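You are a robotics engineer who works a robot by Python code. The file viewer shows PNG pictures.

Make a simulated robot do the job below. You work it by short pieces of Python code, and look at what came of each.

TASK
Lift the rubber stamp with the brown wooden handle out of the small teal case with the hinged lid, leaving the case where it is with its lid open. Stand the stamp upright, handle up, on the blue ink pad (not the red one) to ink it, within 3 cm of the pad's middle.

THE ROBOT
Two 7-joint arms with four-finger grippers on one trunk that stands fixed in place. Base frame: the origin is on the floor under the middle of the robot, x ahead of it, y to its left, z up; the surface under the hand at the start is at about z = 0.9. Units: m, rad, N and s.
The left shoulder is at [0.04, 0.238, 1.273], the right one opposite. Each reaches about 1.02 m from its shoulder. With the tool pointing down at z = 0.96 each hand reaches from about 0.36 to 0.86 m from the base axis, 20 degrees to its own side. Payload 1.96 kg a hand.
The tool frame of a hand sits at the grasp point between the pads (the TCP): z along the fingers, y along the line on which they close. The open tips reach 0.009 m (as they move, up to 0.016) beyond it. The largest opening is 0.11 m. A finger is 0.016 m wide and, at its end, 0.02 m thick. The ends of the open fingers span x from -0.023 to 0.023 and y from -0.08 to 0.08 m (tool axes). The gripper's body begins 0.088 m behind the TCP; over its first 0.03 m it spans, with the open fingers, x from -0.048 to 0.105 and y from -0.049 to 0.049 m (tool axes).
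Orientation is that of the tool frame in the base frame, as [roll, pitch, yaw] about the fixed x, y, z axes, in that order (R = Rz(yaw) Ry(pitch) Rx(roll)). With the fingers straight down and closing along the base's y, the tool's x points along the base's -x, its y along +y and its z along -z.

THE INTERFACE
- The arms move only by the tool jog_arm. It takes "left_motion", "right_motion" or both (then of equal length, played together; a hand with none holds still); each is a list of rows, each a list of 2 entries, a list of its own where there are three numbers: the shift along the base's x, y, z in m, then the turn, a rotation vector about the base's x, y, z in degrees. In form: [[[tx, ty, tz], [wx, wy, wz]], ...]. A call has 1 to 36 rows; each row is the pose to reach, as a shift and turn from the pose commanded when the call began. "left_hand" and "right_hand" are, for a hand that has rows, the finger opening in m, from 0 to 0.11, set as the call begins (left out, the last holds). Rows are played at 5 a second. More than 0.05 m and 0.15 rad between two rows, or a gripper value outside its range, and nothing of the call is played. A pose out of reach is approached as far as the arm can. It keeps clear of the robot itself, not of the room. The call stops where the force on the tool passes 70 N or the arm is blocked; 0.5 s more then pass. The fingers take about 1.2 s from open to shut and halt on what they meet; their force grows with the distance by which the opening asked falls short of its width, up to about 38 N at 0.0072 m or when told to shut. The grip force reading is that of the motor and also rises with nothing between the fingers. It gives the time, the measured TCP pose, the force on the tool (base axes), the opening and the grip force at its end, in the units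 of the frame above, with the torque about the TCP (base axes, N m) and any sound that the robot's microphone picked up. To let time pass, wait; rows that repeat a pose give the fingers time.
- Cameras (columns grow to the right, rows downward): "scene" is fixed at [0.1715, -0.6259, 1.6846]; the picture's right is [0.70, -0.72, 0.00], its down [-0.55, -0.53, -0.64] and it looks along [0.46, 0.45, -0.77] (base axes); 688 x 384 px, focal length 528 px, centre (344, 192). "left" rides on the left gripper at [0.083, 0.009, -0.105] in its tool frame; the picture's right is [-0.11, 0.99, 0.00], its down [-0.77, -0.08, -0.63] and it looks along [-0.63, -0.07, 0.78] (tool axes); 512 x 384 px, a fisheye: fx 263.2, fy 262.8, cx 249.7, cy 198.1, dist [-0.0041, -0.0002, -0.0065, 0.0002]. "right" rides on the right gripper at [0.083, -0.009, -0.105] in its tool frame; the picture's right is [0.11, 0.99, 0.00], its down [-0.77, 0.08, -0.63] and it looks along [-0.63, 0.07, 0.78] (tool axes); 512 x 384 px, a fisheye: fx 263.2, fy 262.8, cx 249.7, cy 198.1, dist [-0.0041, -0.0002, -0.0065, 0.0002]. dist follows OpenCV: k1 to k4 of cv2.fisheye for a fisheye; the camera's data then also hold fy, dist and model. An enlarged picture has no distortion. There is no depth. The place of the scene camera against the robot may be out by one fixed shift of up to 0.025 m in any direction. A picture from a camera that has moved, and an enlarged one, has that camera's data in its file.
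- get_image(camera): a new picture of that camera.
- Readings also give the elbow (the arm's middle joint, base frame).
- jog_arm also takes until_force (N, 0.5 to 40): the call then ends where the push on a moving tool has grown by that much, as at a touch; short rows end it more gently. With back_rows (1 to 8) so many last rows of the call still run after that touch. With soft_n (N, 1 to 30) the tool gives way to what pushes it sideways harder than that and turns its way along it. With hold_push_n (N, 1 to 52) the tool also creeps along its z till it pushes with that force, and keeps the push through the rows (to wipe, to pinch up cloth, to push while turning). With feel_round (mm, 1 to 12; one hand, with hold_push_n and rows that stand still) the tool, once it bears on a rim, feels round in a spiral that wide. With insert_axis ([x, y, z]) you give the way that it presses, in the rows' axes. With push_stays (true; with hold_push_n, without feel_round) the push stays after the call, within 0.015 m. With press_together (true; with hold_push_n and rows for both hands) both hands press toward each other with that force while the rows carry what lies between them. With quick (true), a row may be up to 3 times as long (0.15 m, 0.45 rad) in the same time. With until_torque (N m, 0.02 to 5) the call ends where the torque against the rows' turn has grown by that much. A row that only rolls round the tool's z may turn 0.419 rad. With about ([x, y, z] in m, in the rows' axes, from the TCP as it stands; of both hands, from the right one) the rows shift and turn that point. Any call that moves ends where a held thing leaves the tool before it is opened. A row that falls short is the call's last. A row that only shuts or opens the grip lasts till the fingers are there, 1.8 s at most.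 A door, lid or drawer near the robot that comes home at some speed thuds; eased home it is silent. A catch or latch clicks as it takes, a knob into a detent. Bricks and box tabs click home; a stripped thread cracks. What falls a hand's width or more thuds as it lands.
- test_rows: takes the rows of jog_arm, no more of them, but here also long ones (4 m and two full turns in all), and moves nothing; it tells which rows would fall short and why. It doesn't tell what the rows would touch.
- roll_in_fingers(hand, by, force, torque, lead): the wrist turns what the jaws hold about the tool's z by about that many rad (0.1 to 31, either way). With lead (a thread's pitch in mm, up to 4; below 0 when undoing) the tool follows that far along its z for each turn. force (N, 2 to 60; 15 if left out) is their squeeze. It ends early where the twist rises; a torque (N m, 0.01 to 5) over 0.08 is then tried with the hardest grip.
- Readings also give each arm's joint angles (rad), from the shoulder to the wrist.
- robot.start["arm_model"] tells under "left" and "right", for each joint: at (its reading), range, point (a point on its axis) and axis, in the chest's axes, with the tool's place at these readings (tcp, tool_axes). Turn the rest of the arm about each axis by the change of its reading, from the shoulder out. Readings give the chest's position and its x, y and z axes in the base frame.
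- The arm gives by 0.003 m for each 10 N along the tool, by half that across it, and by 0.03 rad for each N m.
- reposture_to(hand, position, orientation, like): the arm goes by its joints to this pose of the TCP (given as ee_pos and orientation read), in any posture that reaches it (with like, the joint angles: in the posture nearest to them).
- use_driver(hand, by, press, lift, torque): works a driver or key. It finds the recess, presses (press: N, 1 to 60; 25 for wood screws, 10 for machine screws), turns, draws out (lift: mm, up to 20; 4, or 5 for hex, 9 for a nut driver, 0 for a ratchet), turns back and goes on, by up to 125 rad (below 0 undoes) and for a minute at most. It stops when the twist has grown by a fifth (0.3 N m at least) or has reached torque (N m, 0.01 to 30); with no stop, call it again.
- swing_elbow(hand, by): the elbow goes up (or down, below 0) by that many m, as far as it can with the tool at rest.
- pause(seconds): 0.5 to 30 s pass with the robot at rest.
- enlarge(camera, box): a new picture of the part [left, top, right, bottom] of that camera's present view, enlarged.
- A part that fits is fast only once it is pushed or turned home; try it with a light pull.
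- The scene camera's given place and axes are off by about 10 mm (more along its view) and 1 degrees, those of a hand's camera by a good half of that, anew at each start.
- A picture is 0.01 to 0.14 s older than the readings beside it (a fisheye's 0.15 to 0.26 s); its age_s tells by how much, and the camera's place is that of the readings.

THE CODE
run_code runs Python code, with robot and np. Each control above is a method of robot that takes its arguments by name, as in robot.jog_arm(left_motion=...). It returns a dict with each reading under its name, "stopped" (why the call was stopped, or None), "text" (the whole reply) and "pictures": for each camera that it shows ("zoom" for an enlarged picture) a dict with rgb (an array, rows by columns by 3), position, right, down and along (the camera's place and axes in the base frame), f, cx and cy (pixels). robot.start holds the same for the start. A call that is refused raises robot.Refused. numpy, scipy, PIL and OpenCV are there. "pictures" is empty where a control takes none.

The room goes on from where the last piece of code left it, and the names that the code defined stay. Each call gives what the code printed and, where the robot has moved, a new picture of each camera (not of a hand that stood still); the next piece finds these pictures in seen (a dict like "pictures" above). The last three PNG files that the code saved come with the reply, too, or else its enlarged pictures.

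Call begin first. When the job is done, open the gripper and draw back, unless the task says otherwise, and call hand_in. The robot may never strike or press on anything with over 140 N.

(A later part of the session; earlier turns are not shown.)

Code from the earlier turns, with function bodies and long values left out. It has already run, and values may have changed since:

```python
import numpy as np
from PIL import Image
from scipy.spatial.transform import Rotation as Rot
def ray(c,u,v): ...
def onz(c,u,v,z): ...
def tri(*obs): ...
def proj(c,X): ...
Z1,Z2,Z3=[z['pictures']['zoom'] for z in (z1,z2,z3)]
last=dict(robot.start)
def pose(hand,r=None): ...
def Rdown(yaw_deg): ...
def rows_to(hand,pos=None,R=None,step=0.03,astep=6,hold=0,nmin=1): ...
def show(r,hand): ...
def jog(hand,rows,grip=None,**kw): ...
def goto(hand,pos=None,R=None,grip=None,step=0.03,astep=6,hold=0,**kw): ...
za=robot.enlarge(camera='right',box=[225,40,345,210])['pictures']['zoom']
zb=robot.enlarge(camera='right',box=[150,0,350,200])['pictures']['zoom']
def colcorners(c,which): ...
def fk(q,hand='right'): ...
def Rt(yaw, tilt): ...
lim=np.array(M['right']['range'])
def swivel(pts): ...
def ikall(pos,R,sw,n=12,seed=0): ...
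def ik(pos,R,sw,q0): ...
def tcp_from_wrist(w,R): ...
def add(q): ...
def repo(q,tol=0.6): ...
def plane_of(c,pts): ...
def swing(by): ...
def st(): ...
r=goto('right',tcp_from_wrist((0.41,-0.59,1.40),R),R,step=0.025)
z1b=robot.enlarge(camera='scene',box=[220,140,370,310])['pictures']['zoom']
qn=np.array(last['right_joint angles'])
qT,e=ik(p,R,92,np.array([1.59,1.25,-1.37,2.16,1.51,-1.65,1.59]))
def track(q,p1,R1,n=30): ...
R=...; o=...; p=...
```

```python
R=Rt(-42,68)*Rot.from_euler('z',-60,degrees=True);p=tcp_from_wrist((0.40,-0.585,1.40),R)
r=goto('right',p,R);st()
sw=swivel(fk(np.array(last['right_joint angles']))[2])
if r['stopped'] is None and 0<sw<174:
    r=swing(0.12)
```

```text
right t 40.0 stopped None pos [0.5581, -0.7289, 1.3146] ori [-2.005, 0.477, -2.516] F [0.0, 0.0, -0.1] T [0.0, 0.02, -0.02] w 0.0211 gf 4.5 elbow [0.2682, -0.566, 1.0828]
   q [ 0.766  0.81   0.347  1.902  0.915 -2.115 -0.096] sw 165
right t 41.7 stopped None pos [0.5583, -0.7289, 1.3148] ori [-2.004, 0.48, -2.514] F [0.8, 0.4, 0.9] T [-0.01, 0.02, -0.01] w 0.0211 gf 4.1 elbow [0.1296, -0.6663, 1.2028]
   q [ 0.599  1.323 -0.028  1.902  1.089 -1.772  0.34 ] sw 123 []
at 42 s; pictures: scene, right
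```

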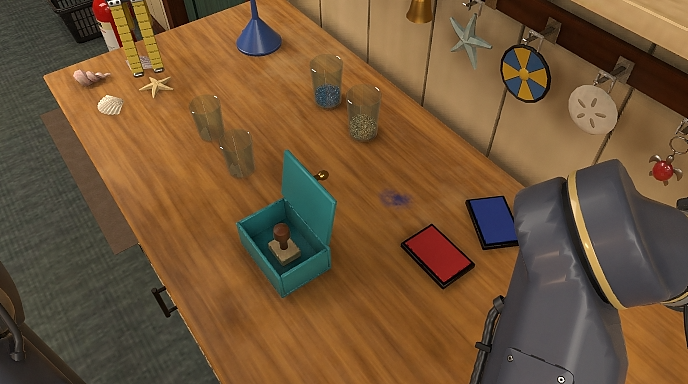

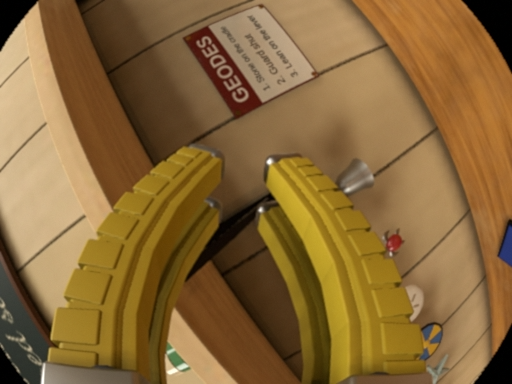

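```python
def preview(p,R,n=12):
    o=track(np.array(last['right_joint angles']),np.array(p),R,n=n);F=[fk(q) for q in o]
    el=np.array([f[2][3] for f in F]);wr=np.array([f[2][5] for f in F]);Q=np.array(o)
    marg=min((Q-lim[:,0]).min(),(lim[:,1]-Q).min())
    print('preview: q',o[-1].round(2),'sw',round(swivel(F[-1][2])),'elbow',el[-1].round(3),'min elbow z',el[:,2].min().round(3),'wrist',wr[-1].round(3),'joint margin',round(marg,2))
    return el[:,2].min(),marg
R=Rt(-18,50)*Rot.from_euler('z',-50,degrees=True);p=tcp_from_wrist((0.43,-0.42,1.35),R)
z,m=preview(p,R)
if z>1.08 and m>0.1:
    r=goto('right',p,R,step=0.025);st()
    if r['stopped'] is None: r=swing(1.38-last['right_elbow'][2])
preview([0.465,-0.20,1.12],Rt(-10,15))
```

```text
preview: q [ 0.85  1.05 -0.36  2.16  1.52 -2.18  0.76] sw 126 elbow [ 0.235 -0.616  1.143] min elbow z 1.143 wrist [ 0.43 -0.42  1.35] joint margin 0.35
right t 44.6 stopped None pos [0.5943, -0.4735, 1.2024] ori [-2.397, 0.513, -2.379] F [0.3, -1.0, 0.5] T [0.02, 0.01, 0.0] w 0.0211 gf 4.3 elbow [0.2325, -0.62, 1.1481]
   q [ 0.857  1.054 -0.377  2.166  1.515 -2.168  0.763] sw 125
right t 48.3 stopped None pos [0.5943, -0.4736, 1.2023] ori [-2.401, 0.514, -2.378] F [-0.9, -0.7, -0.1] T [0.03, 0.0, 0.0] w 0.0211 gf 4.6 elbow [0.1756, -0.6516, 1.3722]
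   q [ 2.339  1.246 -2.269  2.166  1.33  -1.405  0.881] sw 82 []
preview: q [ 2.25  0.67 -2.21  2.35  1.94 -1.34  2.11] sw 61 elbow [ 0.333 -0.494  1.486] min elbow z 1.385 wrist [ 0.407 -0.19   1.34 ] joint margin 0.17
at 48 s; pictures: scene, right
```

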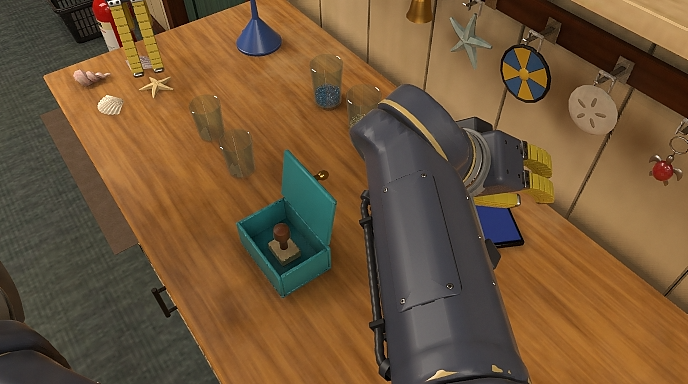

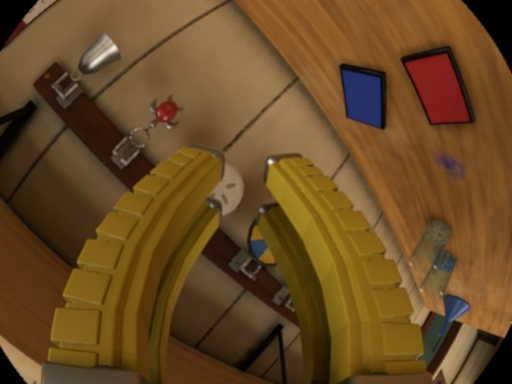

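```python
def safe_goto(p,R,grip=None,**kw):
    z,m=preview(p,R)
    assert z>1.12 and m>0.03,'preview refused'
    r=goto('right',p,R,grip=grip,**kw);st()
    assert r['stopped'] is None and 'leant' not in r['text'],r['text']
    return r
def snap(box=None,cam='right'):
    r=robot.pause(seconds=0.5);last.update({k:v for k,v in r.items() if k!='pictures'})
    if box is None: return robot.get_image(camera=cam)['pictures'][cam]
    return robot.enlarge(camera=cam,box=[int(b) for b in box])['pictures']['zoom']
def zoom_at(X,half=60,cam='right'):
    c=snap(cam=cam);u,v=proj(c,X);h,w=c['rgb'].shape[:2]
    u=np.clip(u,half,w-half);v=np.clip(v,half,h-half)
    return robot.enlarge(camera=cam,box=[int(u-half),int(v-half),int(u+half),int(v+half)])['pictures']['zoom']
K0=np.array([0.46,-0.18,0.95])
safe_goto([0.46,-0.32,1.14],Rt(-10,10),grip=0.09)
V1=zoom_at(K0,80)
safe_goto([0.455,-0.185,1.11],Rt(-10,10))
V2=zoom_at(K0,90)
Image.fromarray(V1['rgb']).save('v1.png');Image.fromarray(V2['rgb']).save('v2.png')
```

```text
preview: q [ 2.4   0.98 -2.33  2.28  2.13 -1.46  1.73] sw 69 elbow [ 0.238 -0.592  1.454] min elbow z 1.382 wrist [ 0.421 -0.313  1.364] joint margin 0.23
right t 50.7 stopped None pos [0.461, -0.3193, 1.1417] ori [-3.141, 0.171, 2.963] F [0.7, -0.3, -0.4] T [0.01, 0.01, 0.01] w 0.09 gf 1.4 elbow [0.2423, -0.6049, 1.4222]
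   q [ 2.271  1.028 -2.161  2.276  2.159 -1.595  1.805] sw 76
preview: q [ 2.15  0.68 -2.1   2.32  2.04 -1.42  2.12] sw 65 elbow [ 0.352 -0.494  1.458] min elbow z 1.425 wrist [ 0.416 -0.178  1.334] joint margin 0.19
right t 52.6 stopped None pos [0.4526, -0.1844, 1.1092] ori [3.141, 0.177, 2.963] F [-1.1, 0.5, -0.8] T [0.01, 0.01, 0.01] w 0.09 gf 1.6 elbow [0.354, -0.4915, 1.4593]
   q [ 2.154  0.675 -2.103  2.327  2.032 -1.412  2.135] sw 65
at 53 s; pictures: scene, right, v1.png, v2.png
```

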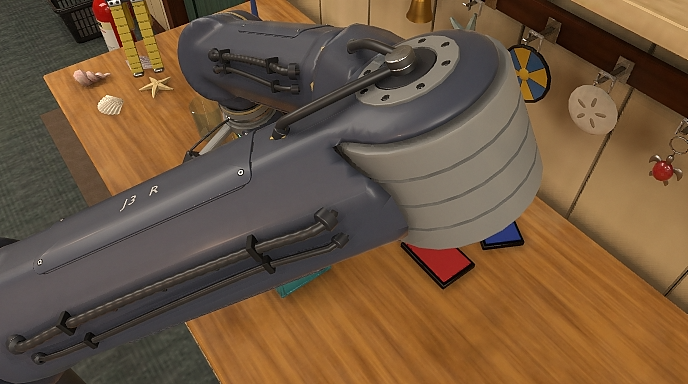

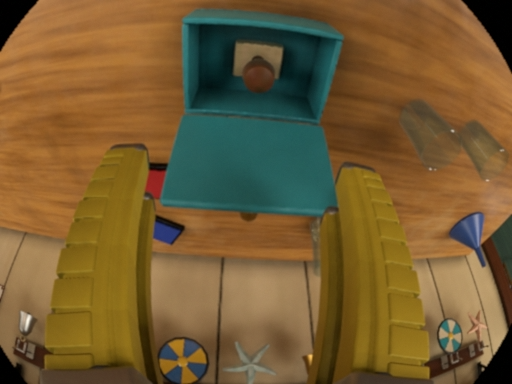

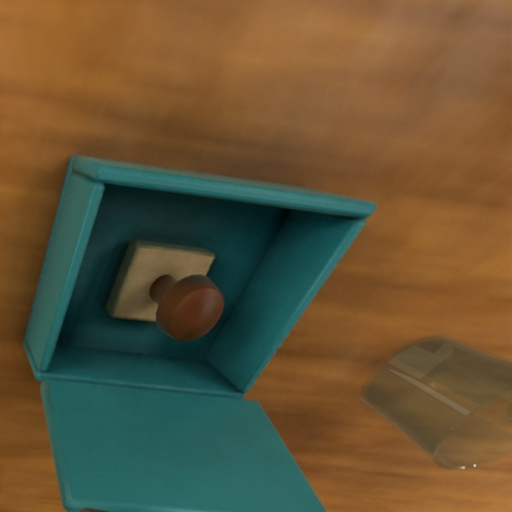

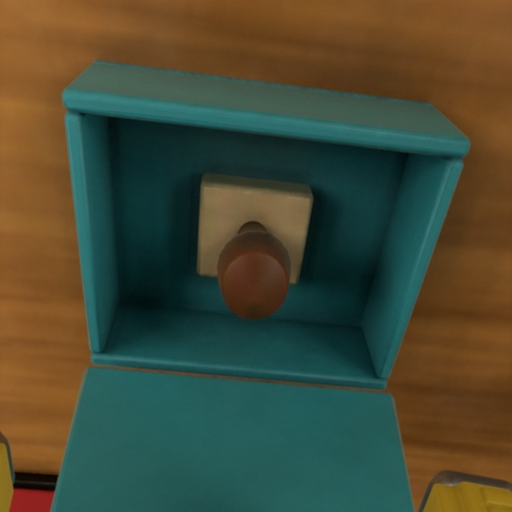

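```python
V2f=snap()
K,e=tri((V1,190,307),(V2,254,275));print('knob',K,e)
d=np.linalg.norm(K-V2['position']);print('knob dia',72/V2['f']*d, V2['f'],V2['cx'],V2['cy'],V2['along'])
print('knob top',tri((V1,204,311),(V2,256,284)))
for n,a,b in [('blk near -y',(136,245),(202,183)),('blk near +y',(214,256),(313,196)),('blk far -y',(112,317),(197,274)),('neck',(163,290),(252,236)),
  ('rim near -y',(99,172),(64,97)),('rim near +y',(376,207),(469,146)),('rim far -y',(38,378),(93,362)),('rim far +y',(244,396),(386,387)),('foot near -y',(72,156),(98,62))]:
    print(n,*tri((V1,*a),(V2,*b)))
print('lid top -y',tri((V1,68,510),(V2f,161,205)))
print('lid top',onz(V2f,161,205,1.045),onz(V2f,336,215,1.045))
zz=robot.enlarge(camera='left',box=[60,120,180,280])['pictures']['zoom']
```

```text
knob [ 0.4453 -0.1779  0.9705] [0.0005559948203878364, 0.0005559948203879822]
knob dia 0.032217523346815005 544.3 233.4 549.4 [ 0.7522 -0.0639 -0.6558]
knob top (array([ 0.4431, -0.1771,  0.9844]), [0.0006573698122103615, 0.0006573698122102795])
blk near -y [ 0.4247 -0.1988  0.9251] [0.0007108080445350309, 0.0007108080445350373]
blk near +y [ 0.433  -0.1513  0.9255] [0.0010158454165010288, 0.0010158454165009048]
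blk far -y [ 0.4602 -0.2049  0.9304] [0.0011669001694902643, 0.0011669001694905139]
neck [ 0.4459 -0.1782  0.9316] [0.0019529830736015144, 0.0019529830736016518]
rim near -y [ 0.3872 -0.2386  0.9638] [0.0010331710573118324, 0.001033171057311693]
rim near +y [ 0.4104 -0.1002  0.9608] [0.0005993661207168067, 0.0005993661207168221]
rim far -y [ 0.4821 -0.2546  0.9641] [0.00045499575544277613, 0.00045499575544275114]
rim far +y [ 0.5051 -0.1163  0.9613] [0.00017828263521714414, 0.00017828263521723912]
foot near -y [ 0.386  -0.2381  0.9017] [0.0007574979343590911, 0.0007574979343591446]
lid top -y (array([ 0.4967, -0.256 ,  1.0749]), [0.0009663686740400532, 0.0009663686740402583])
lid top [ 0.5306 -0.2755  1.045 ] [ 0.555  -0.1088  1.045 ]
at 54 s; pictures: scene, 075_zoom.png
```

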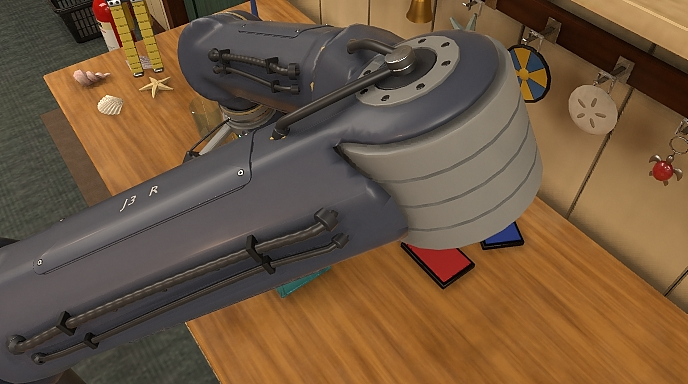

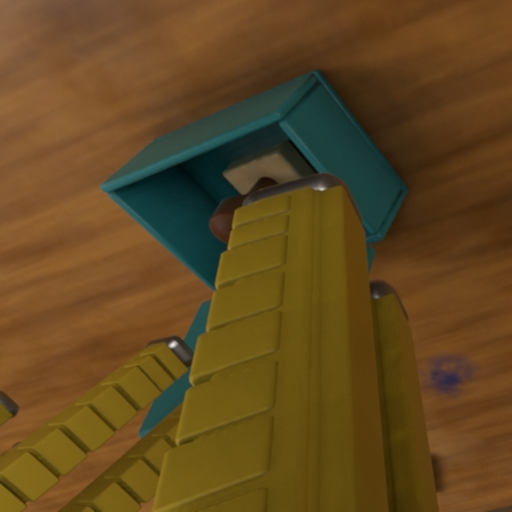

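```python
r=jog('left',[[[0,0,0],[0,0,0]]]*3,grip=0.02)
RG=Rt(-9.5,20)
safe_goto([0.44,-0.178,1.10],RG,grip=0.054)
safe_goto([0.443,-0.178,1.025],RG,step=0.015)
V3=zoom_at(K,70)
V3f=snap()
print('TCP px',proj(V3f,pose('right')[0]),'knob px',proj(V3f,K),proj(V3,K))
L3=robot.enlarge(camera='left',box=[50,120,180,250])['pictures']['zoom']
Image.fromarray(V3['rgb']).save('v3.png');Image.fromarray(L3['rgb']).save('l3.png')
```

```text
left t 55.3 stopped None pos [0.4474, 0.1297, 1.1905] ori [-3.139, 0.0, 2.705] F [-0.1, -0.9, -0.2] T [0.01, -0.03, -0.01] w 0.0207 gf 4.2 elbow [0.3778, 0.4674, 1.4371]
preview: q [ 2.16  0.63 -2.13  2.47  1.79 -1.44  2.4 ] sw 62 elbow [ 0.362 -0.475  1.465] min elbow z 1.458 wrist [ 0.363 -0.165  1.314] joint margin 0.04
right t 56.1 stopped None pos [0.4399, -0.1783, 1.0999] ori [3.141, 0.35, 2.977] F [-0.3, -0.9, 0.0] T [0.0, 0.01, 0.0] w 0.0548 gf 3.5 elbow [0.3634, -0.4772, 1.4673]
   q [ 2.157  0.627 -2.135  2.473  1.785 -1.436  2.396] sw 62
preview: q [ 1.98  0.6  -2.19  2.47  1.56 -1.46  2.51] sw 62 elbow [ 0.397 -0.466  1.405] min elbow z 1.405 wrist [ 0.366 -0.165  1.239] joint margin 0.04
right t 57.6 stopped None pos [0.4437, -0.1785, 1.0239] ori [-3.14, 0.347, 2.978] F [-0.2, -0.1, 0.4] T [0.01, -0.01, -0.01] w 0.0548 gf 3.1 elbow [0.3987, -0.4687, 1.4008]
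   q [ 1.965  0.606 -2.187  2.463  1.564 -1.463  2.501] sw 62
TCP px [249.7326 196.9311] knob px [253.8378 125.9934] [256.5116 283.5426]
at 59 s; pictures: scene, right, left, v3.png, l3.png
```

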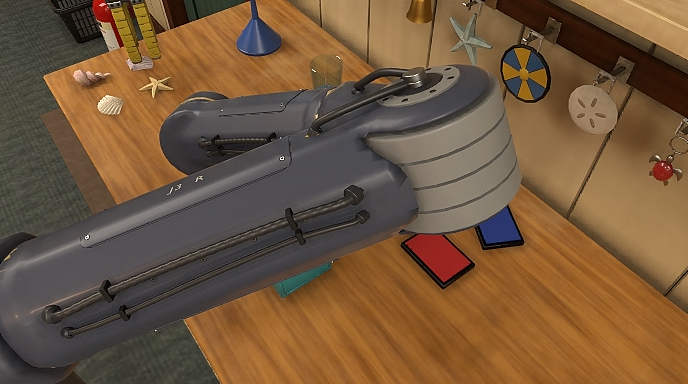

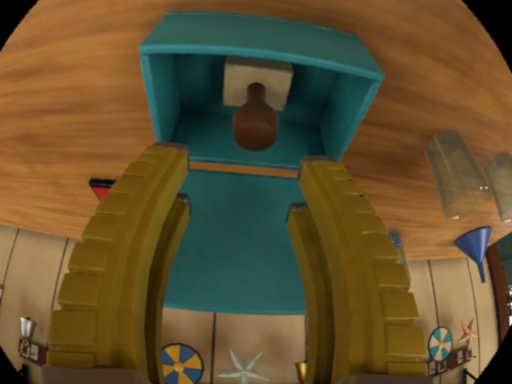

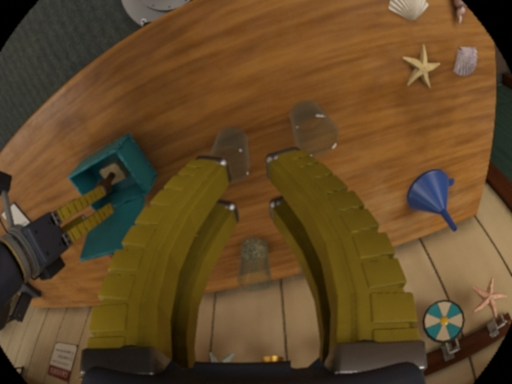

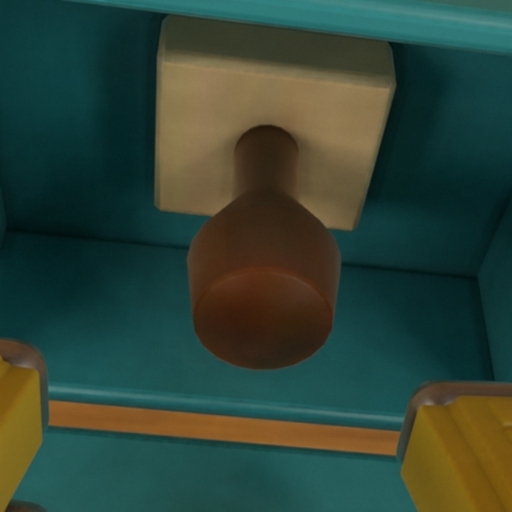

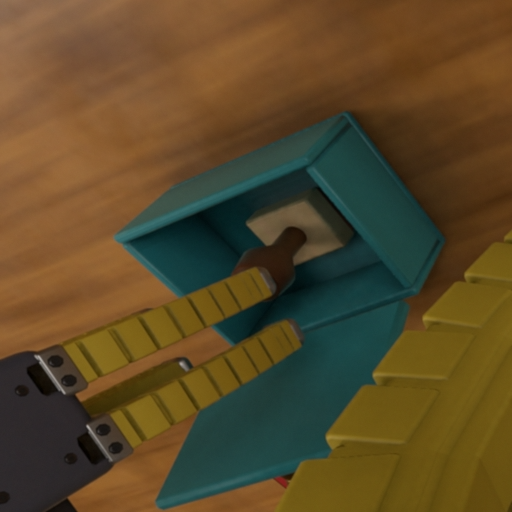

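```python
print('cap',*tri((V1,204,311),(V2,256,284),(V3,263,320)))
K2,e=tri((V1,188,305),(V2,254,268),(V3,264,264));print('ring',K2,e,'dia',154/V3['f']*np.linalg.norm(K2-V3['position'])*(np.dot((K2-V3['position'])/np.linalg.norm(K2-V3['position']),V3['along'])))
print('blk',*tri((V1,136,245),(V2,202,183),(V3,159,62)),*tri((V1,214,256),(V2,313,196),(V3,394,88)),*tri((V1,112,317),(V2,197,274),(V3,155,207)))
off=0.0042*RG.as_matrix()[:,1]
G=K2+off;print('grasp',G)
safe_goto([G[0],G[1],1.005],RG,step=0.01)
r=safe_goto([G[0],G[1],0.969],RG,step=0.006,until_force=4)
V4=zoom_at(G,90)
L4=robot.enlarge(camera='left',box=[65,135,155,225])['pictures']['zoom']
Image.fromarray(V4['rgb']).save('v4.png');Image.fromarray(L4['rgb']).save('l4.png')
```

```text
cap [ 0.4436 -0.1765  0.9826] [0.0008942724895407836, 0.0008014399580017249, 0.0004909659090744811]
ring [ 0.4452 -0.1771  0.9654] [0.0012109065355678254, 0.0013430756276938884, 0.0005432848126758427] dia 0.03039891144966498
blk [ 0.4249 -0.1986  0.9267] [0.0006152689940603693, 0.0013143275393074742, 0.0013384638519454693] [ 0.4332 -0.1509  0.9262] [0.0008118389882236143, 0.001483878210432327, 0.0012389847894667663] [ 0.4609 -0.2044  0.928 ] [0.0013928309396657847, 0.001229263947787578, 0.0005741450010766685]
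grasp [ 0.4459 -0.1729  0.9654]
preview: q [ 1.92  0.58 -2.19  2.45  1.52 -1.47  2.53] sw 62 elbow [ 0.407 -0.46   1.386] min elbow z 1.386 wrist [ 0.369 -0.16   1.219] joint margin 0.05
right t 59.6 stopped None pos [0.4466, -0.1717, 1.0041] ori [-3.135, 0.355, 2.978] F [-0.1, 0.1, 0.2] T [0.0, -0.02, -0.02] w 0.0548 gf 2.4 elbow [0.4061, -0.4565, 1.3864]
   q [ 1.92   0.576 -2.197  2.447  1.517 -1.475  2.541] sw 62
preview: q [ 1.83  0.57 -2.22  2.43  1.42 -1.48  2.57] sw 62 elbow [ 0.418 -0.457  1.353] min elbow z 1.353 wrist [ 0.369 -0.16   1.183] joint margin 0.07
right t 61.3 stopped None pos [0.4468, -0.1726, 0.9709] ori [-3.139, 0.345, 2.976] F [-0.5, 0.1, -0.4] T [-0.03, 0.02, -0.01] w 0.0548 gf 2.8 elbow [0.4167, -0.4592, 1.3538]
   q [ 1.836  0.578 -2.22   2.424  1.426 -1.477  2.56 ] sw 62
at 62 s; pictures: scene, right, v4.png, l4.png
```

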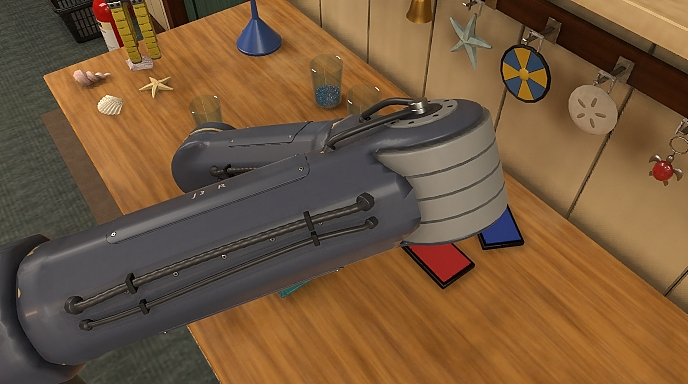

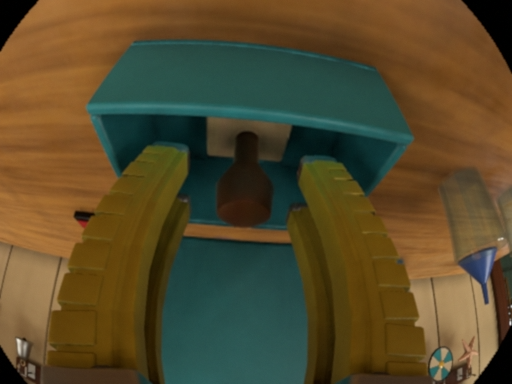

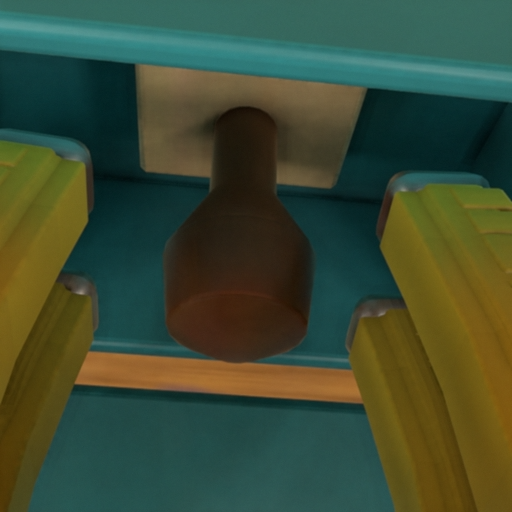

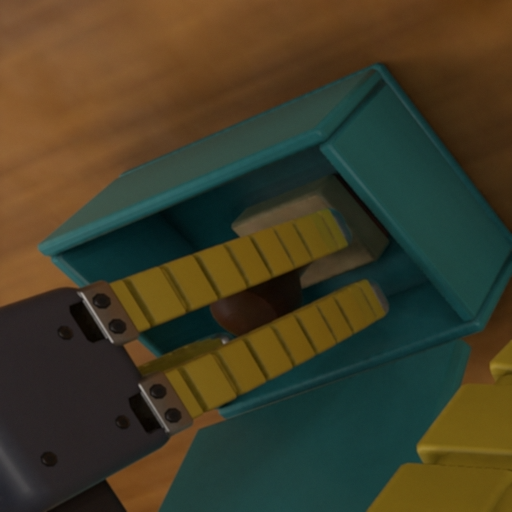

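```python
still=[[[0,0,0],[0,0,0]]]
r=jog('right',still*4,grip=0.036)
r=jog('right',still*5,grip=0.022)
V5=zoom_at(G,90)
L5=robot.enlarge(camera='left',box=[65,135,155,225])['pictures']['zoom']
show(last,'right')
Image.fromarray(V5['rgb']).save('v5.png');Image.fromarray(L5['rgb']).save('l5.png')
```

```text
right t 63.2 stopped None pos [0.4467, -0.1725, 0.9712] ori [-3.139, 0.345, 2.976] F [-0.1, 0.0, -0.4] T [0.0, 0.03, 0.03] w 0.0368 gf 3.8 elbow [0.4163, -0.4572, 1.3548]
right t 64.8 stopped None pos [0.4467, -0.1725, 0.9712] ori [-3.139, 0.345, 2.976] F [-0.1, 0.0, -0.2] T [0.0, 0.0, 0.01] w 0.0228 gf 4.6 elbow [0.4163, -0.4572, 1.3548]
right t 65.3 stopped None pos [0.4467, -0.1725, 0.9712] ori [-3.139, 0.345, 2.976] F [-0.5, 0.2, 0.4] T [0.0, 0.0, 0.0] w 0.0228 gf 4.5 elbow [0.4163, -0.4572, 1.3548]
at 65 s; pictures: scene, right, v5.png, l5.png
```

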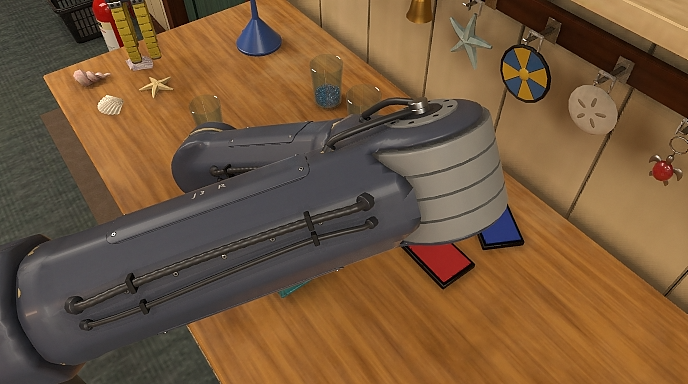

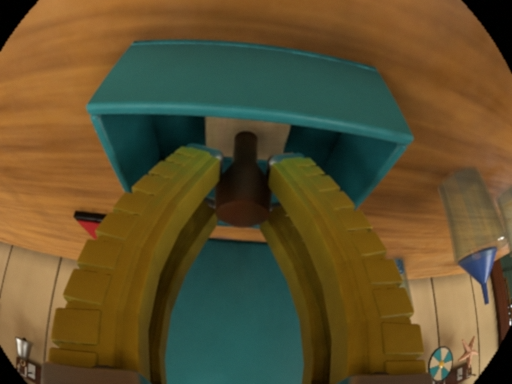

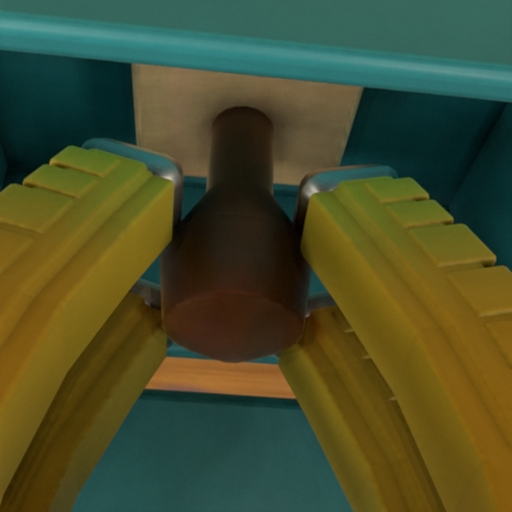

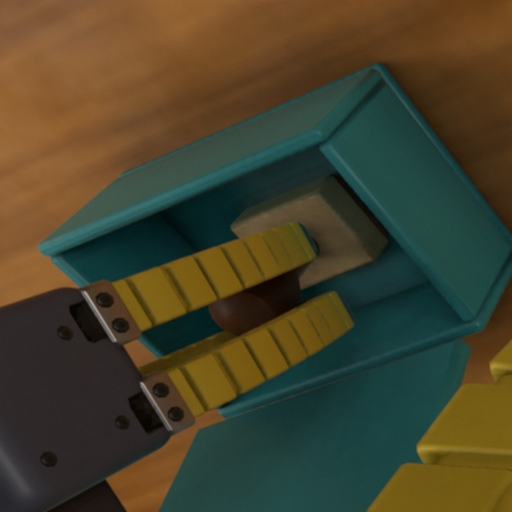

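```python
r=jog('right',still*6,grip=0.016)
V6=zoom_at(G,90)
L6=robot.enlarge(camera='left',box=[65,135,155,225])['pictures']['zoom']
show(last,'right')
Image.fromarray(V6['rgb']).save('v6.png');Image.fromarray(L6['rgb']).save('l6.png')
```

```text
right t 66.9 stopped None pos [0.4467, -0.1725, 0.9712] ori [-3.139, 0.345, 2.976] F [0.7, -0.9, -0.2] T [-0.05, -0.02, -0.01] w 0.0177 gf 5.1 elbow [0.4163, -0.4572, 1.3548]
right t 67.5 stopped None pos [0.4467, -0.1725, 0.9712] ori [-3.139, 0.345, 2.976] F [0.7, -1.1, -0.2] T [-0.02, -0.03, -0.04] w 0.0177 gf 5.7 elbow [0.4163, -0.4572, 1.3548]
at 67 s; pictures: scene, right, v6.png, l6.png
```

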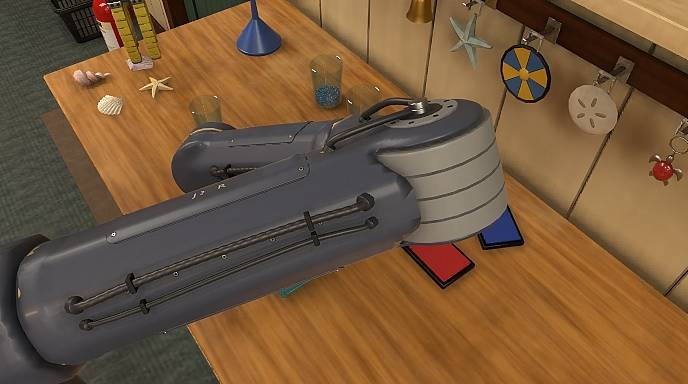

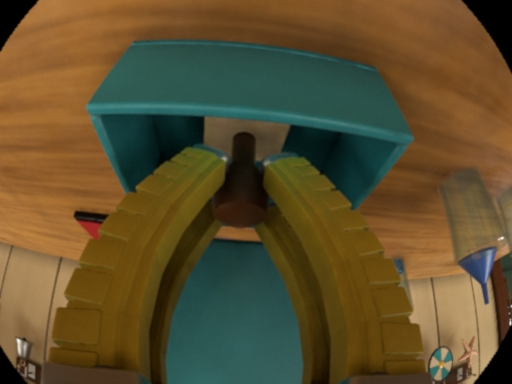

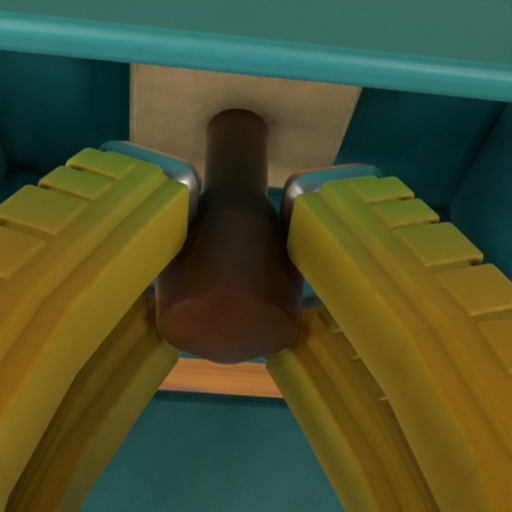

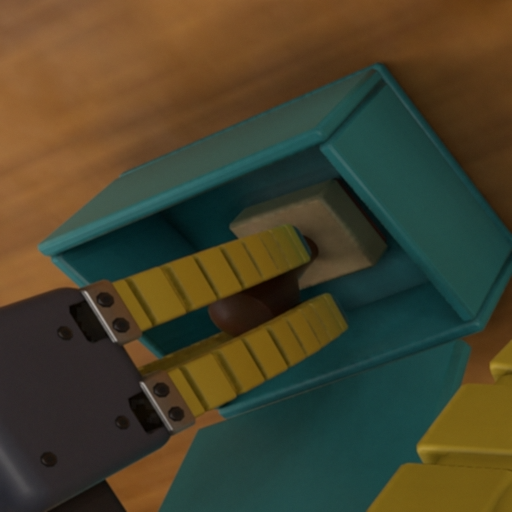

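```python
r=jog('right',still*6,grip=0.011)
V7=zoom_at(G,90)
L7=robot.enlarge(camera='left',box=[65,135,155,225])['pictures']['zoom']
show(last,'right')
Image.fromarray(V7['rgb']).save('v7.png');Image.fromarray(L7['rgb']).save('l7.png')
```

```text
right t 69.0 stopped None pos [0.4467, -0.1725, 0.9714] ori [-3.141, 0.345, 2.976] F [1.1, -1.0, 1.9] T [0.0, 0.03, -0.02] w 0.015 gf 16.7 elbow [0.4163, -0.4572, 1.3548]
right t 69.6 stopped None pos [0.4467, -0.1725, 0.9713] ori [-3.141, 0.345, 2.976] F [-0.2, 0.4, 2.5] T [0.03, 0.01, -0.02] w 0.015 gf 16.8 elbow [0.4163, -0.4572, 1.3548]
at 70 s; pictures: scene, v7.png, l7.png
```

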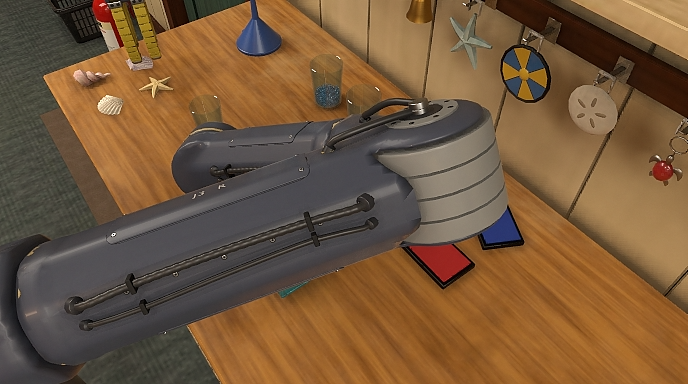

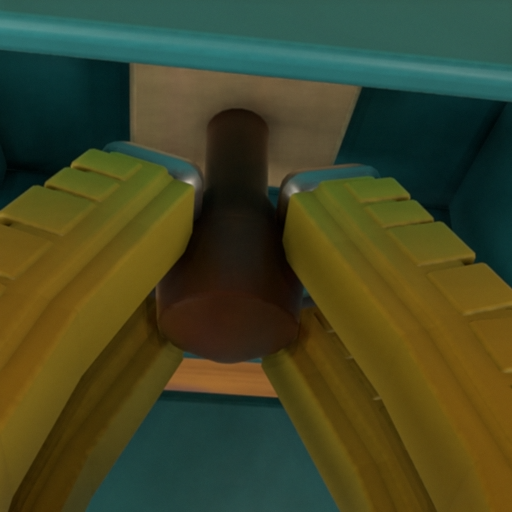

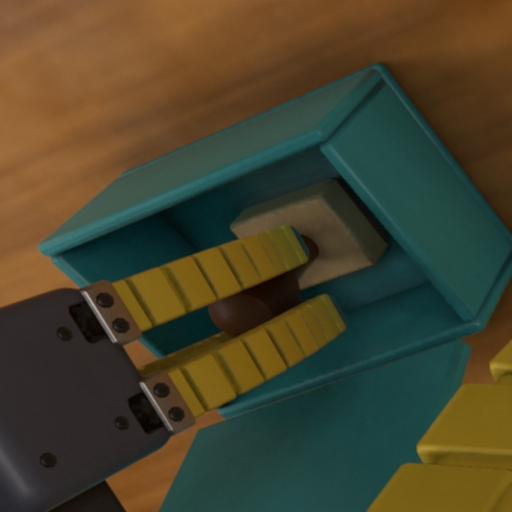

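```python
P0,R0=pose('right')
safe_goto(P0+[0,0,0.02],RG,step=0.005)
V8=zoom_at(pose('right')[0],90)
assert last['right_gripper_force']>10
safe_goto(P0+[0,0,0.11],RG,step=0.012)
V9=zoom_at(pose('right')[0],120)
L9=robot.enlarge(camera='left',box=[30,135,155,260])['pictures']['zoom']
show(last,'right')
Image.fromarray(V8['rgb']).save('v8.png');Image.fromarray(V9['rgb']).save('v9.png');Image.fromarray(L9['rgb']).save('l9.png')
```

```text
preview: q [ 1.89  0.58 -2.21  2.44  1.48 -1.47  2.55] sw 62 elbow [ 0.412 -0.458  1.374] min elbow z 1.356 wrist [ 0.37  -0.16   1.205] joint margin 0.08
right t 71.0 stopped None pos [0.445, -0.1743, 0.9907] ori [3.134, 0.349, 2.976] F [1.2, -0.1, -0.1] T [0.03, -0.01, 0.01] w 0.015 gf 17.3 elbow [0.413, -0.4605, 1.3703]
   q [ 1.88   0.588 -2.206  2.443  1.464 -1.471  2.55 ] sw 62
preview: q [ 2.11  0.61 -2.14  2.46  1.74 -1.44  2.42] sw 62 elbow [ 0.375 -0.468  1.45 ] min elbow z 1.377 wrist [ 0.37  -0.16   1.295] joint margin 0.05
right t 73.4 stopped None pos [0.446, -0.1726, 1.0819] ori [-3.138, 0.352, 2.978] F [0.1, 0.3, -0.9] T [0.0, -0.02, 0.0] w 0.015 gf 17.2 elbow [0.3725, -0.4645, 1.4518]
   q [ 2.108  0.6   -2.142  2.454  1.737 -1.44   2.426] sw 62
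right t 73.9 stopped None pos [0.446, -0.1727, 1.0815] ori [-3.138, 0.352, 2.978] F [0.1, -0.2, -1.0] T [0.02, 0.03, -0.05] w 0.015 gf 17.3 elbow [0.3725, -0.4645, 1.4518]
at 74 s; pictures: scene, right, v8.png, v9.png, l9.png
```

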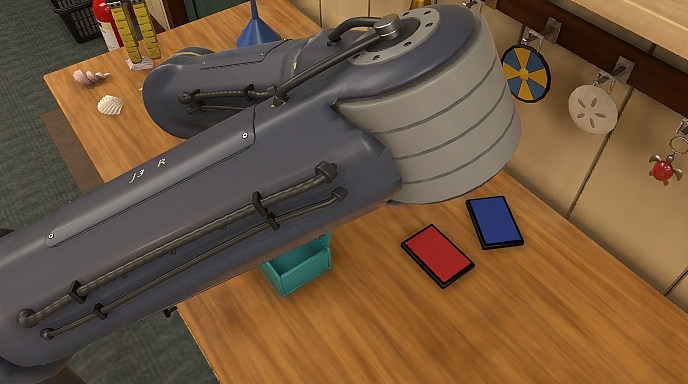

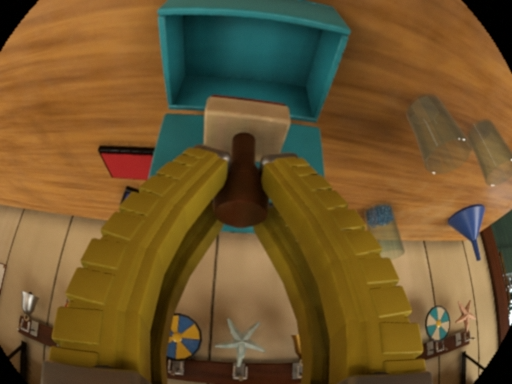

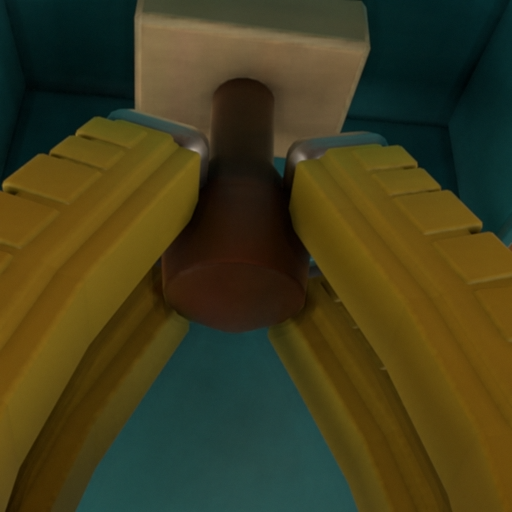

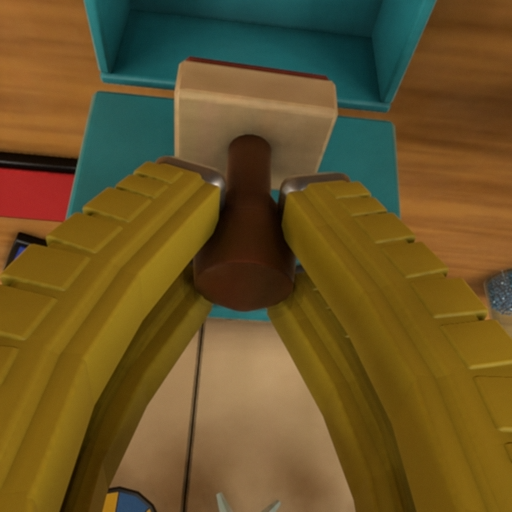

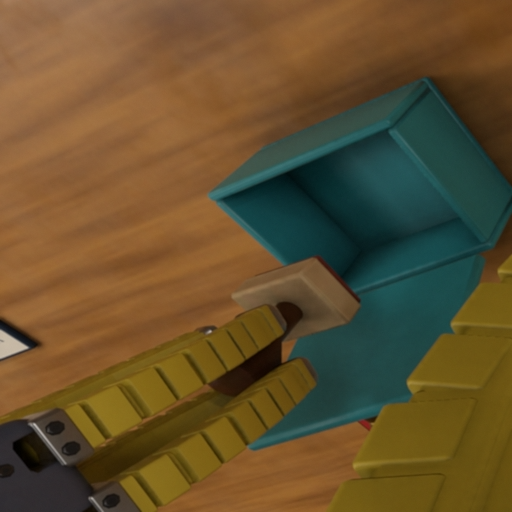

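```python
safe_goto([0.417,-0.35,1.085],RG,step=0.02)
RP=Rt(-28,20)
safe_goto([0.56,-0.50,1.06],RP,step=0.025)
PB=np.array([0.762,-0.40,0.912])
U1=zoom_at(PB,50)
safe_goto([0.68,-0.47,1.04],RP,step=0.02)
U2=zoom_at(PB,90)
Image.fromarray(U1['rgb']).save('u1.png');Image.fromarray(U2['rgb']).save('u2.png')
```

```text
preview: q [ 2.25  1.2  -2.28  2.52  1.76 -1.55  1.93] sw 77 elbow [ 0.195 -0.642  1.371] min elbow z 1.371 wrist [ 0.34  -0.337  1.299] joint margin -0.02
Traceback (most recent call last):
  File "code36", line 2, in <module>
    safe_goto([0.417,-0.35,1.085],RG,step=0.02)
    ~~~~~~~~~^^^^^^^^^^^^^^^^^^^^^^^^^^^^^^^^^^
  File "code28", line 4, in safe_goto
    assert z>1.12 and m>0.03,'preview refused'
           ^^^^^^^^^^^^^^^^^
AssertionError: preview refused
at 74 s; pictures: none, as the robot has not moved
```

```python
safe_goto([0.44,-0.19,1.11],Rt(-9.5,10),step=0.015,astep=3)
safe_goto([0.425,-0.33,1.12],Rt(-9.5,10),step=0.02)
RP=Rt(-28,20)
safe_goto([0.56,-0.50,1.07],RP,step=0.025)
PB=np.array([0.762,-0.40,0.912])
U1=zoom_at(PB,50)
safe_goto([0.68,-0.47,1.04],RP,step=0.02)
U2=zoom_at(PB,90)
Image.fromarray(U1['rgb']).save('u1.png');Image.fromarray(U2['rgb']).save('u2.png')
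```

```text
preview: q [ 2.17  0.69 -2.11  2.36  2.03 -1.41  2.14] sw 65 elbow [ 0.345 -0.5    1.461] min elbow z 1.453 wrist [ 0.401 -0.184  1.334] joint margin 0.07
right t 75.2 stopped None pos [0.4428, -0.19, 1.1089] ori [3.139, 0.169, 2.972] F [0.2, 0.1, 0.1] T [0.0, 0.02, 0.02] w 0.015 gf 17.4 elbow [0.3451, -0.498, 1.4624]
   q [ 2.171  0.695 -2.115  2.36   2.032 -1.403  2.128] sw 65
preview: q [ 2.29  1.1  -2.21  2.39  2.1  -1.58  1.83] sw 77 elbow [ 0.221 -0.62   1.406] min elbow z 1.406 wrist [ 0.386 -0.324  1.344] joint margin 0.12
right t 77.2 stopped None pos [0.4246, -0.3294, 1.1199] ori [3.138, 0.179, 2.972] F [-0.8, 0.3, 0.4] T [-0.01, -0.04, 0.0] w 0.015 gf 16.9 elbow [0.2195, -0.6219, 1.4051]
   q [ 2.299  1.1   -2.218  2.395  2.087 -1.578  1.84 ] sw 76
preview: q [ 2.12  1.21 -2.24  1.94  1.78 -1.47  1.66] sw 76 elbow [ 0.204 -0.643  1.35 ] min elbow z 1.35 wrist [ 0.491 -0.463  1.284] joint margin 0.15
right t 79.4 stopped None pos [0.5594, -0.5007, 1.0702] ori [-3.129, 0.349, 2.659] F [0.0, 0.5, -0.4] T [0.02, -0.03, 0.02] w 0.015 gf 17.6 elbow [0.2037, -0.6423, 1.3372]
   q [ 2.046  1.227 -2.138  1.943  1.785 -1.529  1.672] sw 79
preview: q [ 1.87  0.95 -2.09  1.58  1.8  -1.35  1.54] sw 72 elbow [ 0.312 -0.582  1.34 ] min elbow z 1.339 wrist [ 0.611 -0.433  1.254] joint margin 0.43
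right t 81.7 stopped None pos [0.6793, -0.4693, 1.0405] ori [3.139, 0.348, 2.652] F [-0.3, 0.0, 0.1] T [0.05, -0.01, -0.01] w 0.015 gf 17.2 elbow [0.3121, -0.5809, 1.3377]
   q [ 1.871  0.953 -2.089  1.585  1.794 -1.349  1.546] sw 72
at 82 s; pictures: scene, right, u1.png, u2.png
```

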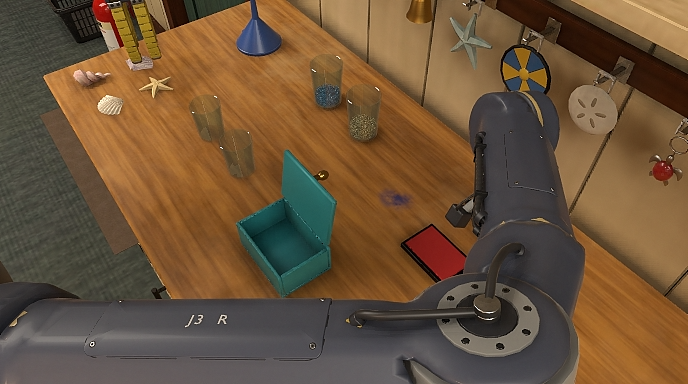

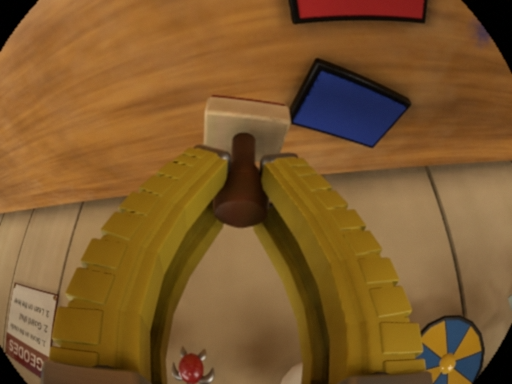

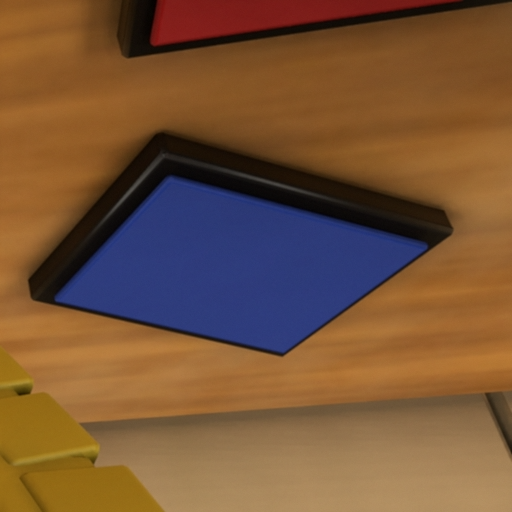

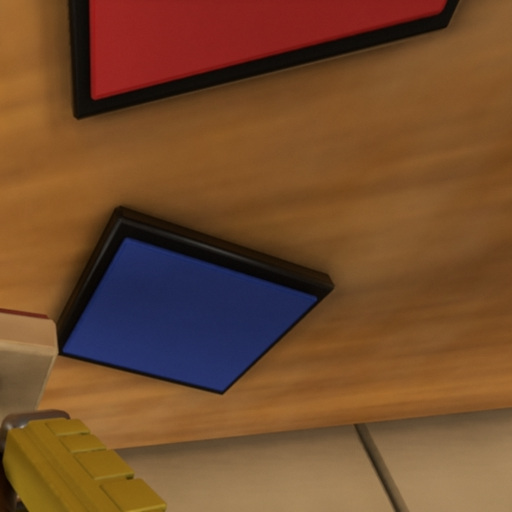

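```python
views=[za,zb,U1,U2];cs=[]
for c in views:
    q=colcorners(c,'blue');P=np.array([onz(c,*p,0.912) for p in q]);print(len(q),P[:,:2].round(3).tolist(),P.mean(0));cs.append((q,P))
ref=cs[0][1];C4=[]
for k in range(4):
    obs=[(c,*q[np.argmin(np.linalg.norm(P-ref[k],axis=1))]) for c,(q,P) in zip(views,cs)]
    X,e=tri(*obs);C4.append(X);print(X,np.round(e,4))
PC=np.mean(C4,0)+0.0042*RP.as_matrix()[:,1];print('pad centre',PC)
assert np.linalg.norm(PC[:2]-[0.762,-0.398])<0.012
safe_goto([PC[0]-0.003,PC[1],1.015],RP,step=0.015)
U3=zoom_at(pose('right')[0]-[0,0,0.08],90)
Image.fromarray(U3['rgb']).save('u3.png')
print(np.linalg.norm(PC[:2]))
```

```text
4 [[0.708, -0.419], [0.759, -0.458], [0.819, -0.379], [0.768, -0.341]] [ 0.7635 -0.3994  0.912 ]
4 [[0.706, -0.42], [0.756, -0.46], [0.818, -0.38], [0.766, -0.341]] [ 0.7615 -0.4003  0.912 ]
4 [[0.756, -0.455], [0.817, -0.376], [0.765, -0.338], [0.704, -0.416]] [ 0.7607 -0.3964  0.912 ]
4 [[0.756, -0.458], [0.817, -0.378], [0.765, -0.339], [0.704, -0.418]] [ 0.7604 -0.3984  0.912 ]
[ 0.7053 -0.4184  0.9122] [0.002  0.002  0.0026 0.0014]
[ 0.7561 -0.4576  0.9131] [0.0021 0.0019 0.0023 0.0011]
[ 0.8177 -0.3785  0.9122] [0.0014 0.0014 0.0022 0.0007]
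[ 0.7655 -0.3399  0.9128] [0.0018 0.0013 0.0019 0.0008]
pad centre [ 0.7631 -0.3949  0.9126]
preview: q [ 1.76  0.7  -2.05  1.32  1.84 -1.3   1.53] sw 68 elbow [ 0.393 -0.502  1.325] min elbow z 1.325 wrist [ 0.691 -0.358  1.229] joint margin 0.48
right t 84.2 stopped None pos [0.7601, -0.3934, 1.0142] ori [3.139, 0.348, 2.652] F [0.6, 0.1, -0.9] T [0.01, 0.02, -0.03] w 0.015 gf 16.6 elbow [0.3918, -0.5022, 1.3258]
   q [ 1.765  0.702 -2.061  1.323  1.838 -1.293  1.527] sw 68
0.8592361139170132
at 85 s; pictures: scene, right, u3.png
```

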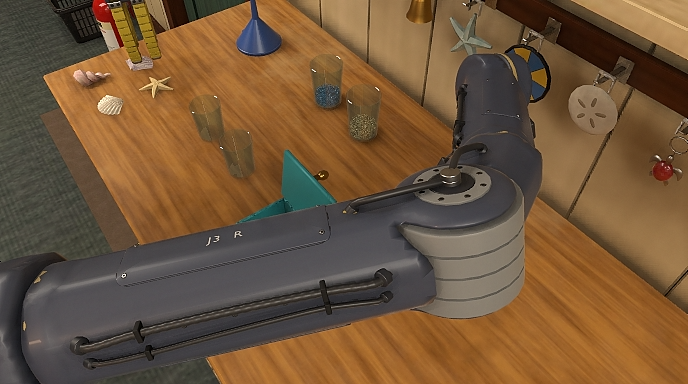

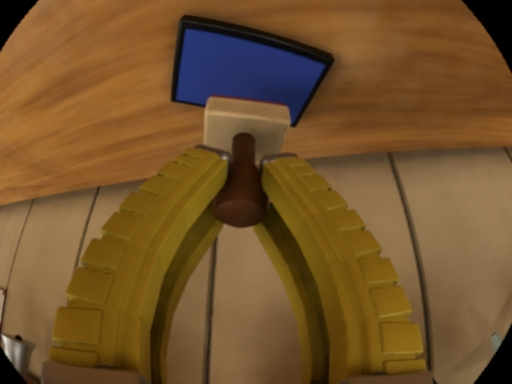

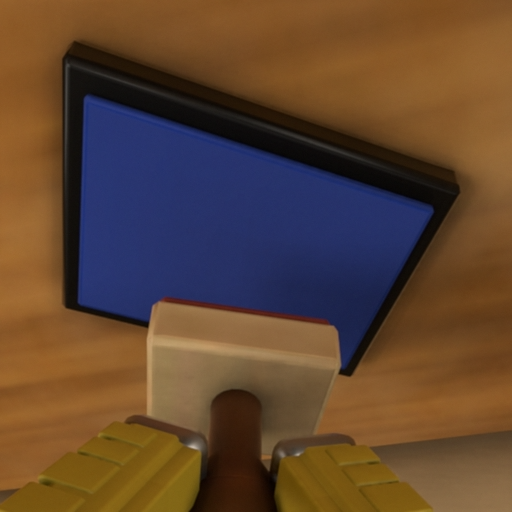

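```python
T=np.array([PC[0]-0.001,PC[1]])
safe_goto([*T,0.992],RP,step=0.006,until_force=4)
r=goto('right',[*T,0.970],RP,step=0.001,until_force=3)
print(r['text'])
U4=zoom_at(PC,80)
show(last,'right')
Image.fromarray(U4['rgb']).save('u4.png')
```

```text
preview: q [ 1.73  0.69 -2.06  1.3   1.81 -1.26  1.52] sw 67 elbow [ 0.397 -0.499  1.313] min elbow z 1.313 wrist [ 0.693 -0.358  1.206] joint margin 0.5
right t 85.9 stopped None pos [0.7621, -0.3957, 0.9925] ori [3.137, 0.348, 2.652] F [-0.9, 0.3, -0.8] T [0.0, 0.03, 0.05] w 0.015 gf 16.7 elbow [0.3962, -0.5016, 1.3129]
   q [ 1.724  0.696 -2.056  1.304  1.81  -1.262  1.517] sw 68
right t 89.8 stopped stopped in row 17 (right hand): the force on the tool changed by as much as was asked; the commanded pose now lies on the row's line, as far along as the tool got pos [0.7623, -0.3954, 0.9784] ori [-3.136, 0.347, 2.655] F [-0.5, -0.4, 1.2] T [0.04, 0.03, -0.02] w 0.0157 gf 17.0 elbow [0.3965, -0.4988, 1.3044]
t: 89.8
left_ee_pos: [0.4473, 0.1297, 1.1904]
left_orientation: [-3.139, 0.0, 2.705]
left_wrist_force: [-0.5, 0.6, -0.4]
left_torque: [-0.01, 0.0, -0.03]
left_grip_width: 0.0207
left_gripper_force: 4.4
left_joint angles: [2.032, 0.62, -1.721, 2.135, -1.744, 1.782, -2.662]
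left_elbow: [0.3825, 0.4709, 1.4377]
right_ee_pos: [0.7623, -0.3954, 0.9784]
right_orientation: [-3.136, 0.347, 2.655]
right_wrist_force: [-0.5, -0.4, 1.2]
right_torque: [0.04, 0.03, -0.02]
right_grip_width: 0.0157
right_gripper_force: 17.0
right_joint angles: [1.703, 0.689, -2.056, 1.293, 1.794, -1.251, 1.517]
right_elbow: [0.3965, -0.4988, 1.3044]
right joints allow a turn about the tool's z of: [1.571, -4.538]
chest position: [-0.0004, 0.0, 1.2723]
chest axes: [[1.0, 0.0, 0.0], [0.0, 1.0, 0.0], [0.0, 0.0, 1.0]]
stops so far: 1
stopped in row 17 (right hand): the force on the tool changed by as much as was asked; the commanded pose now lies on the row's line, as far along as the tool got
right t 90.3 stopped None pos [0.7621, -0.3951, 0.9785] ori [-3.134, 0.353, 2.658] F [-0.2, -0.2, 0.1] T [0.01, 0.04, -0.01] w 0.0152 gf 16.9 elbow [0.3988, -0.4996, 1.3034]
at 90 s; pictures: scene, right, u4.png
```

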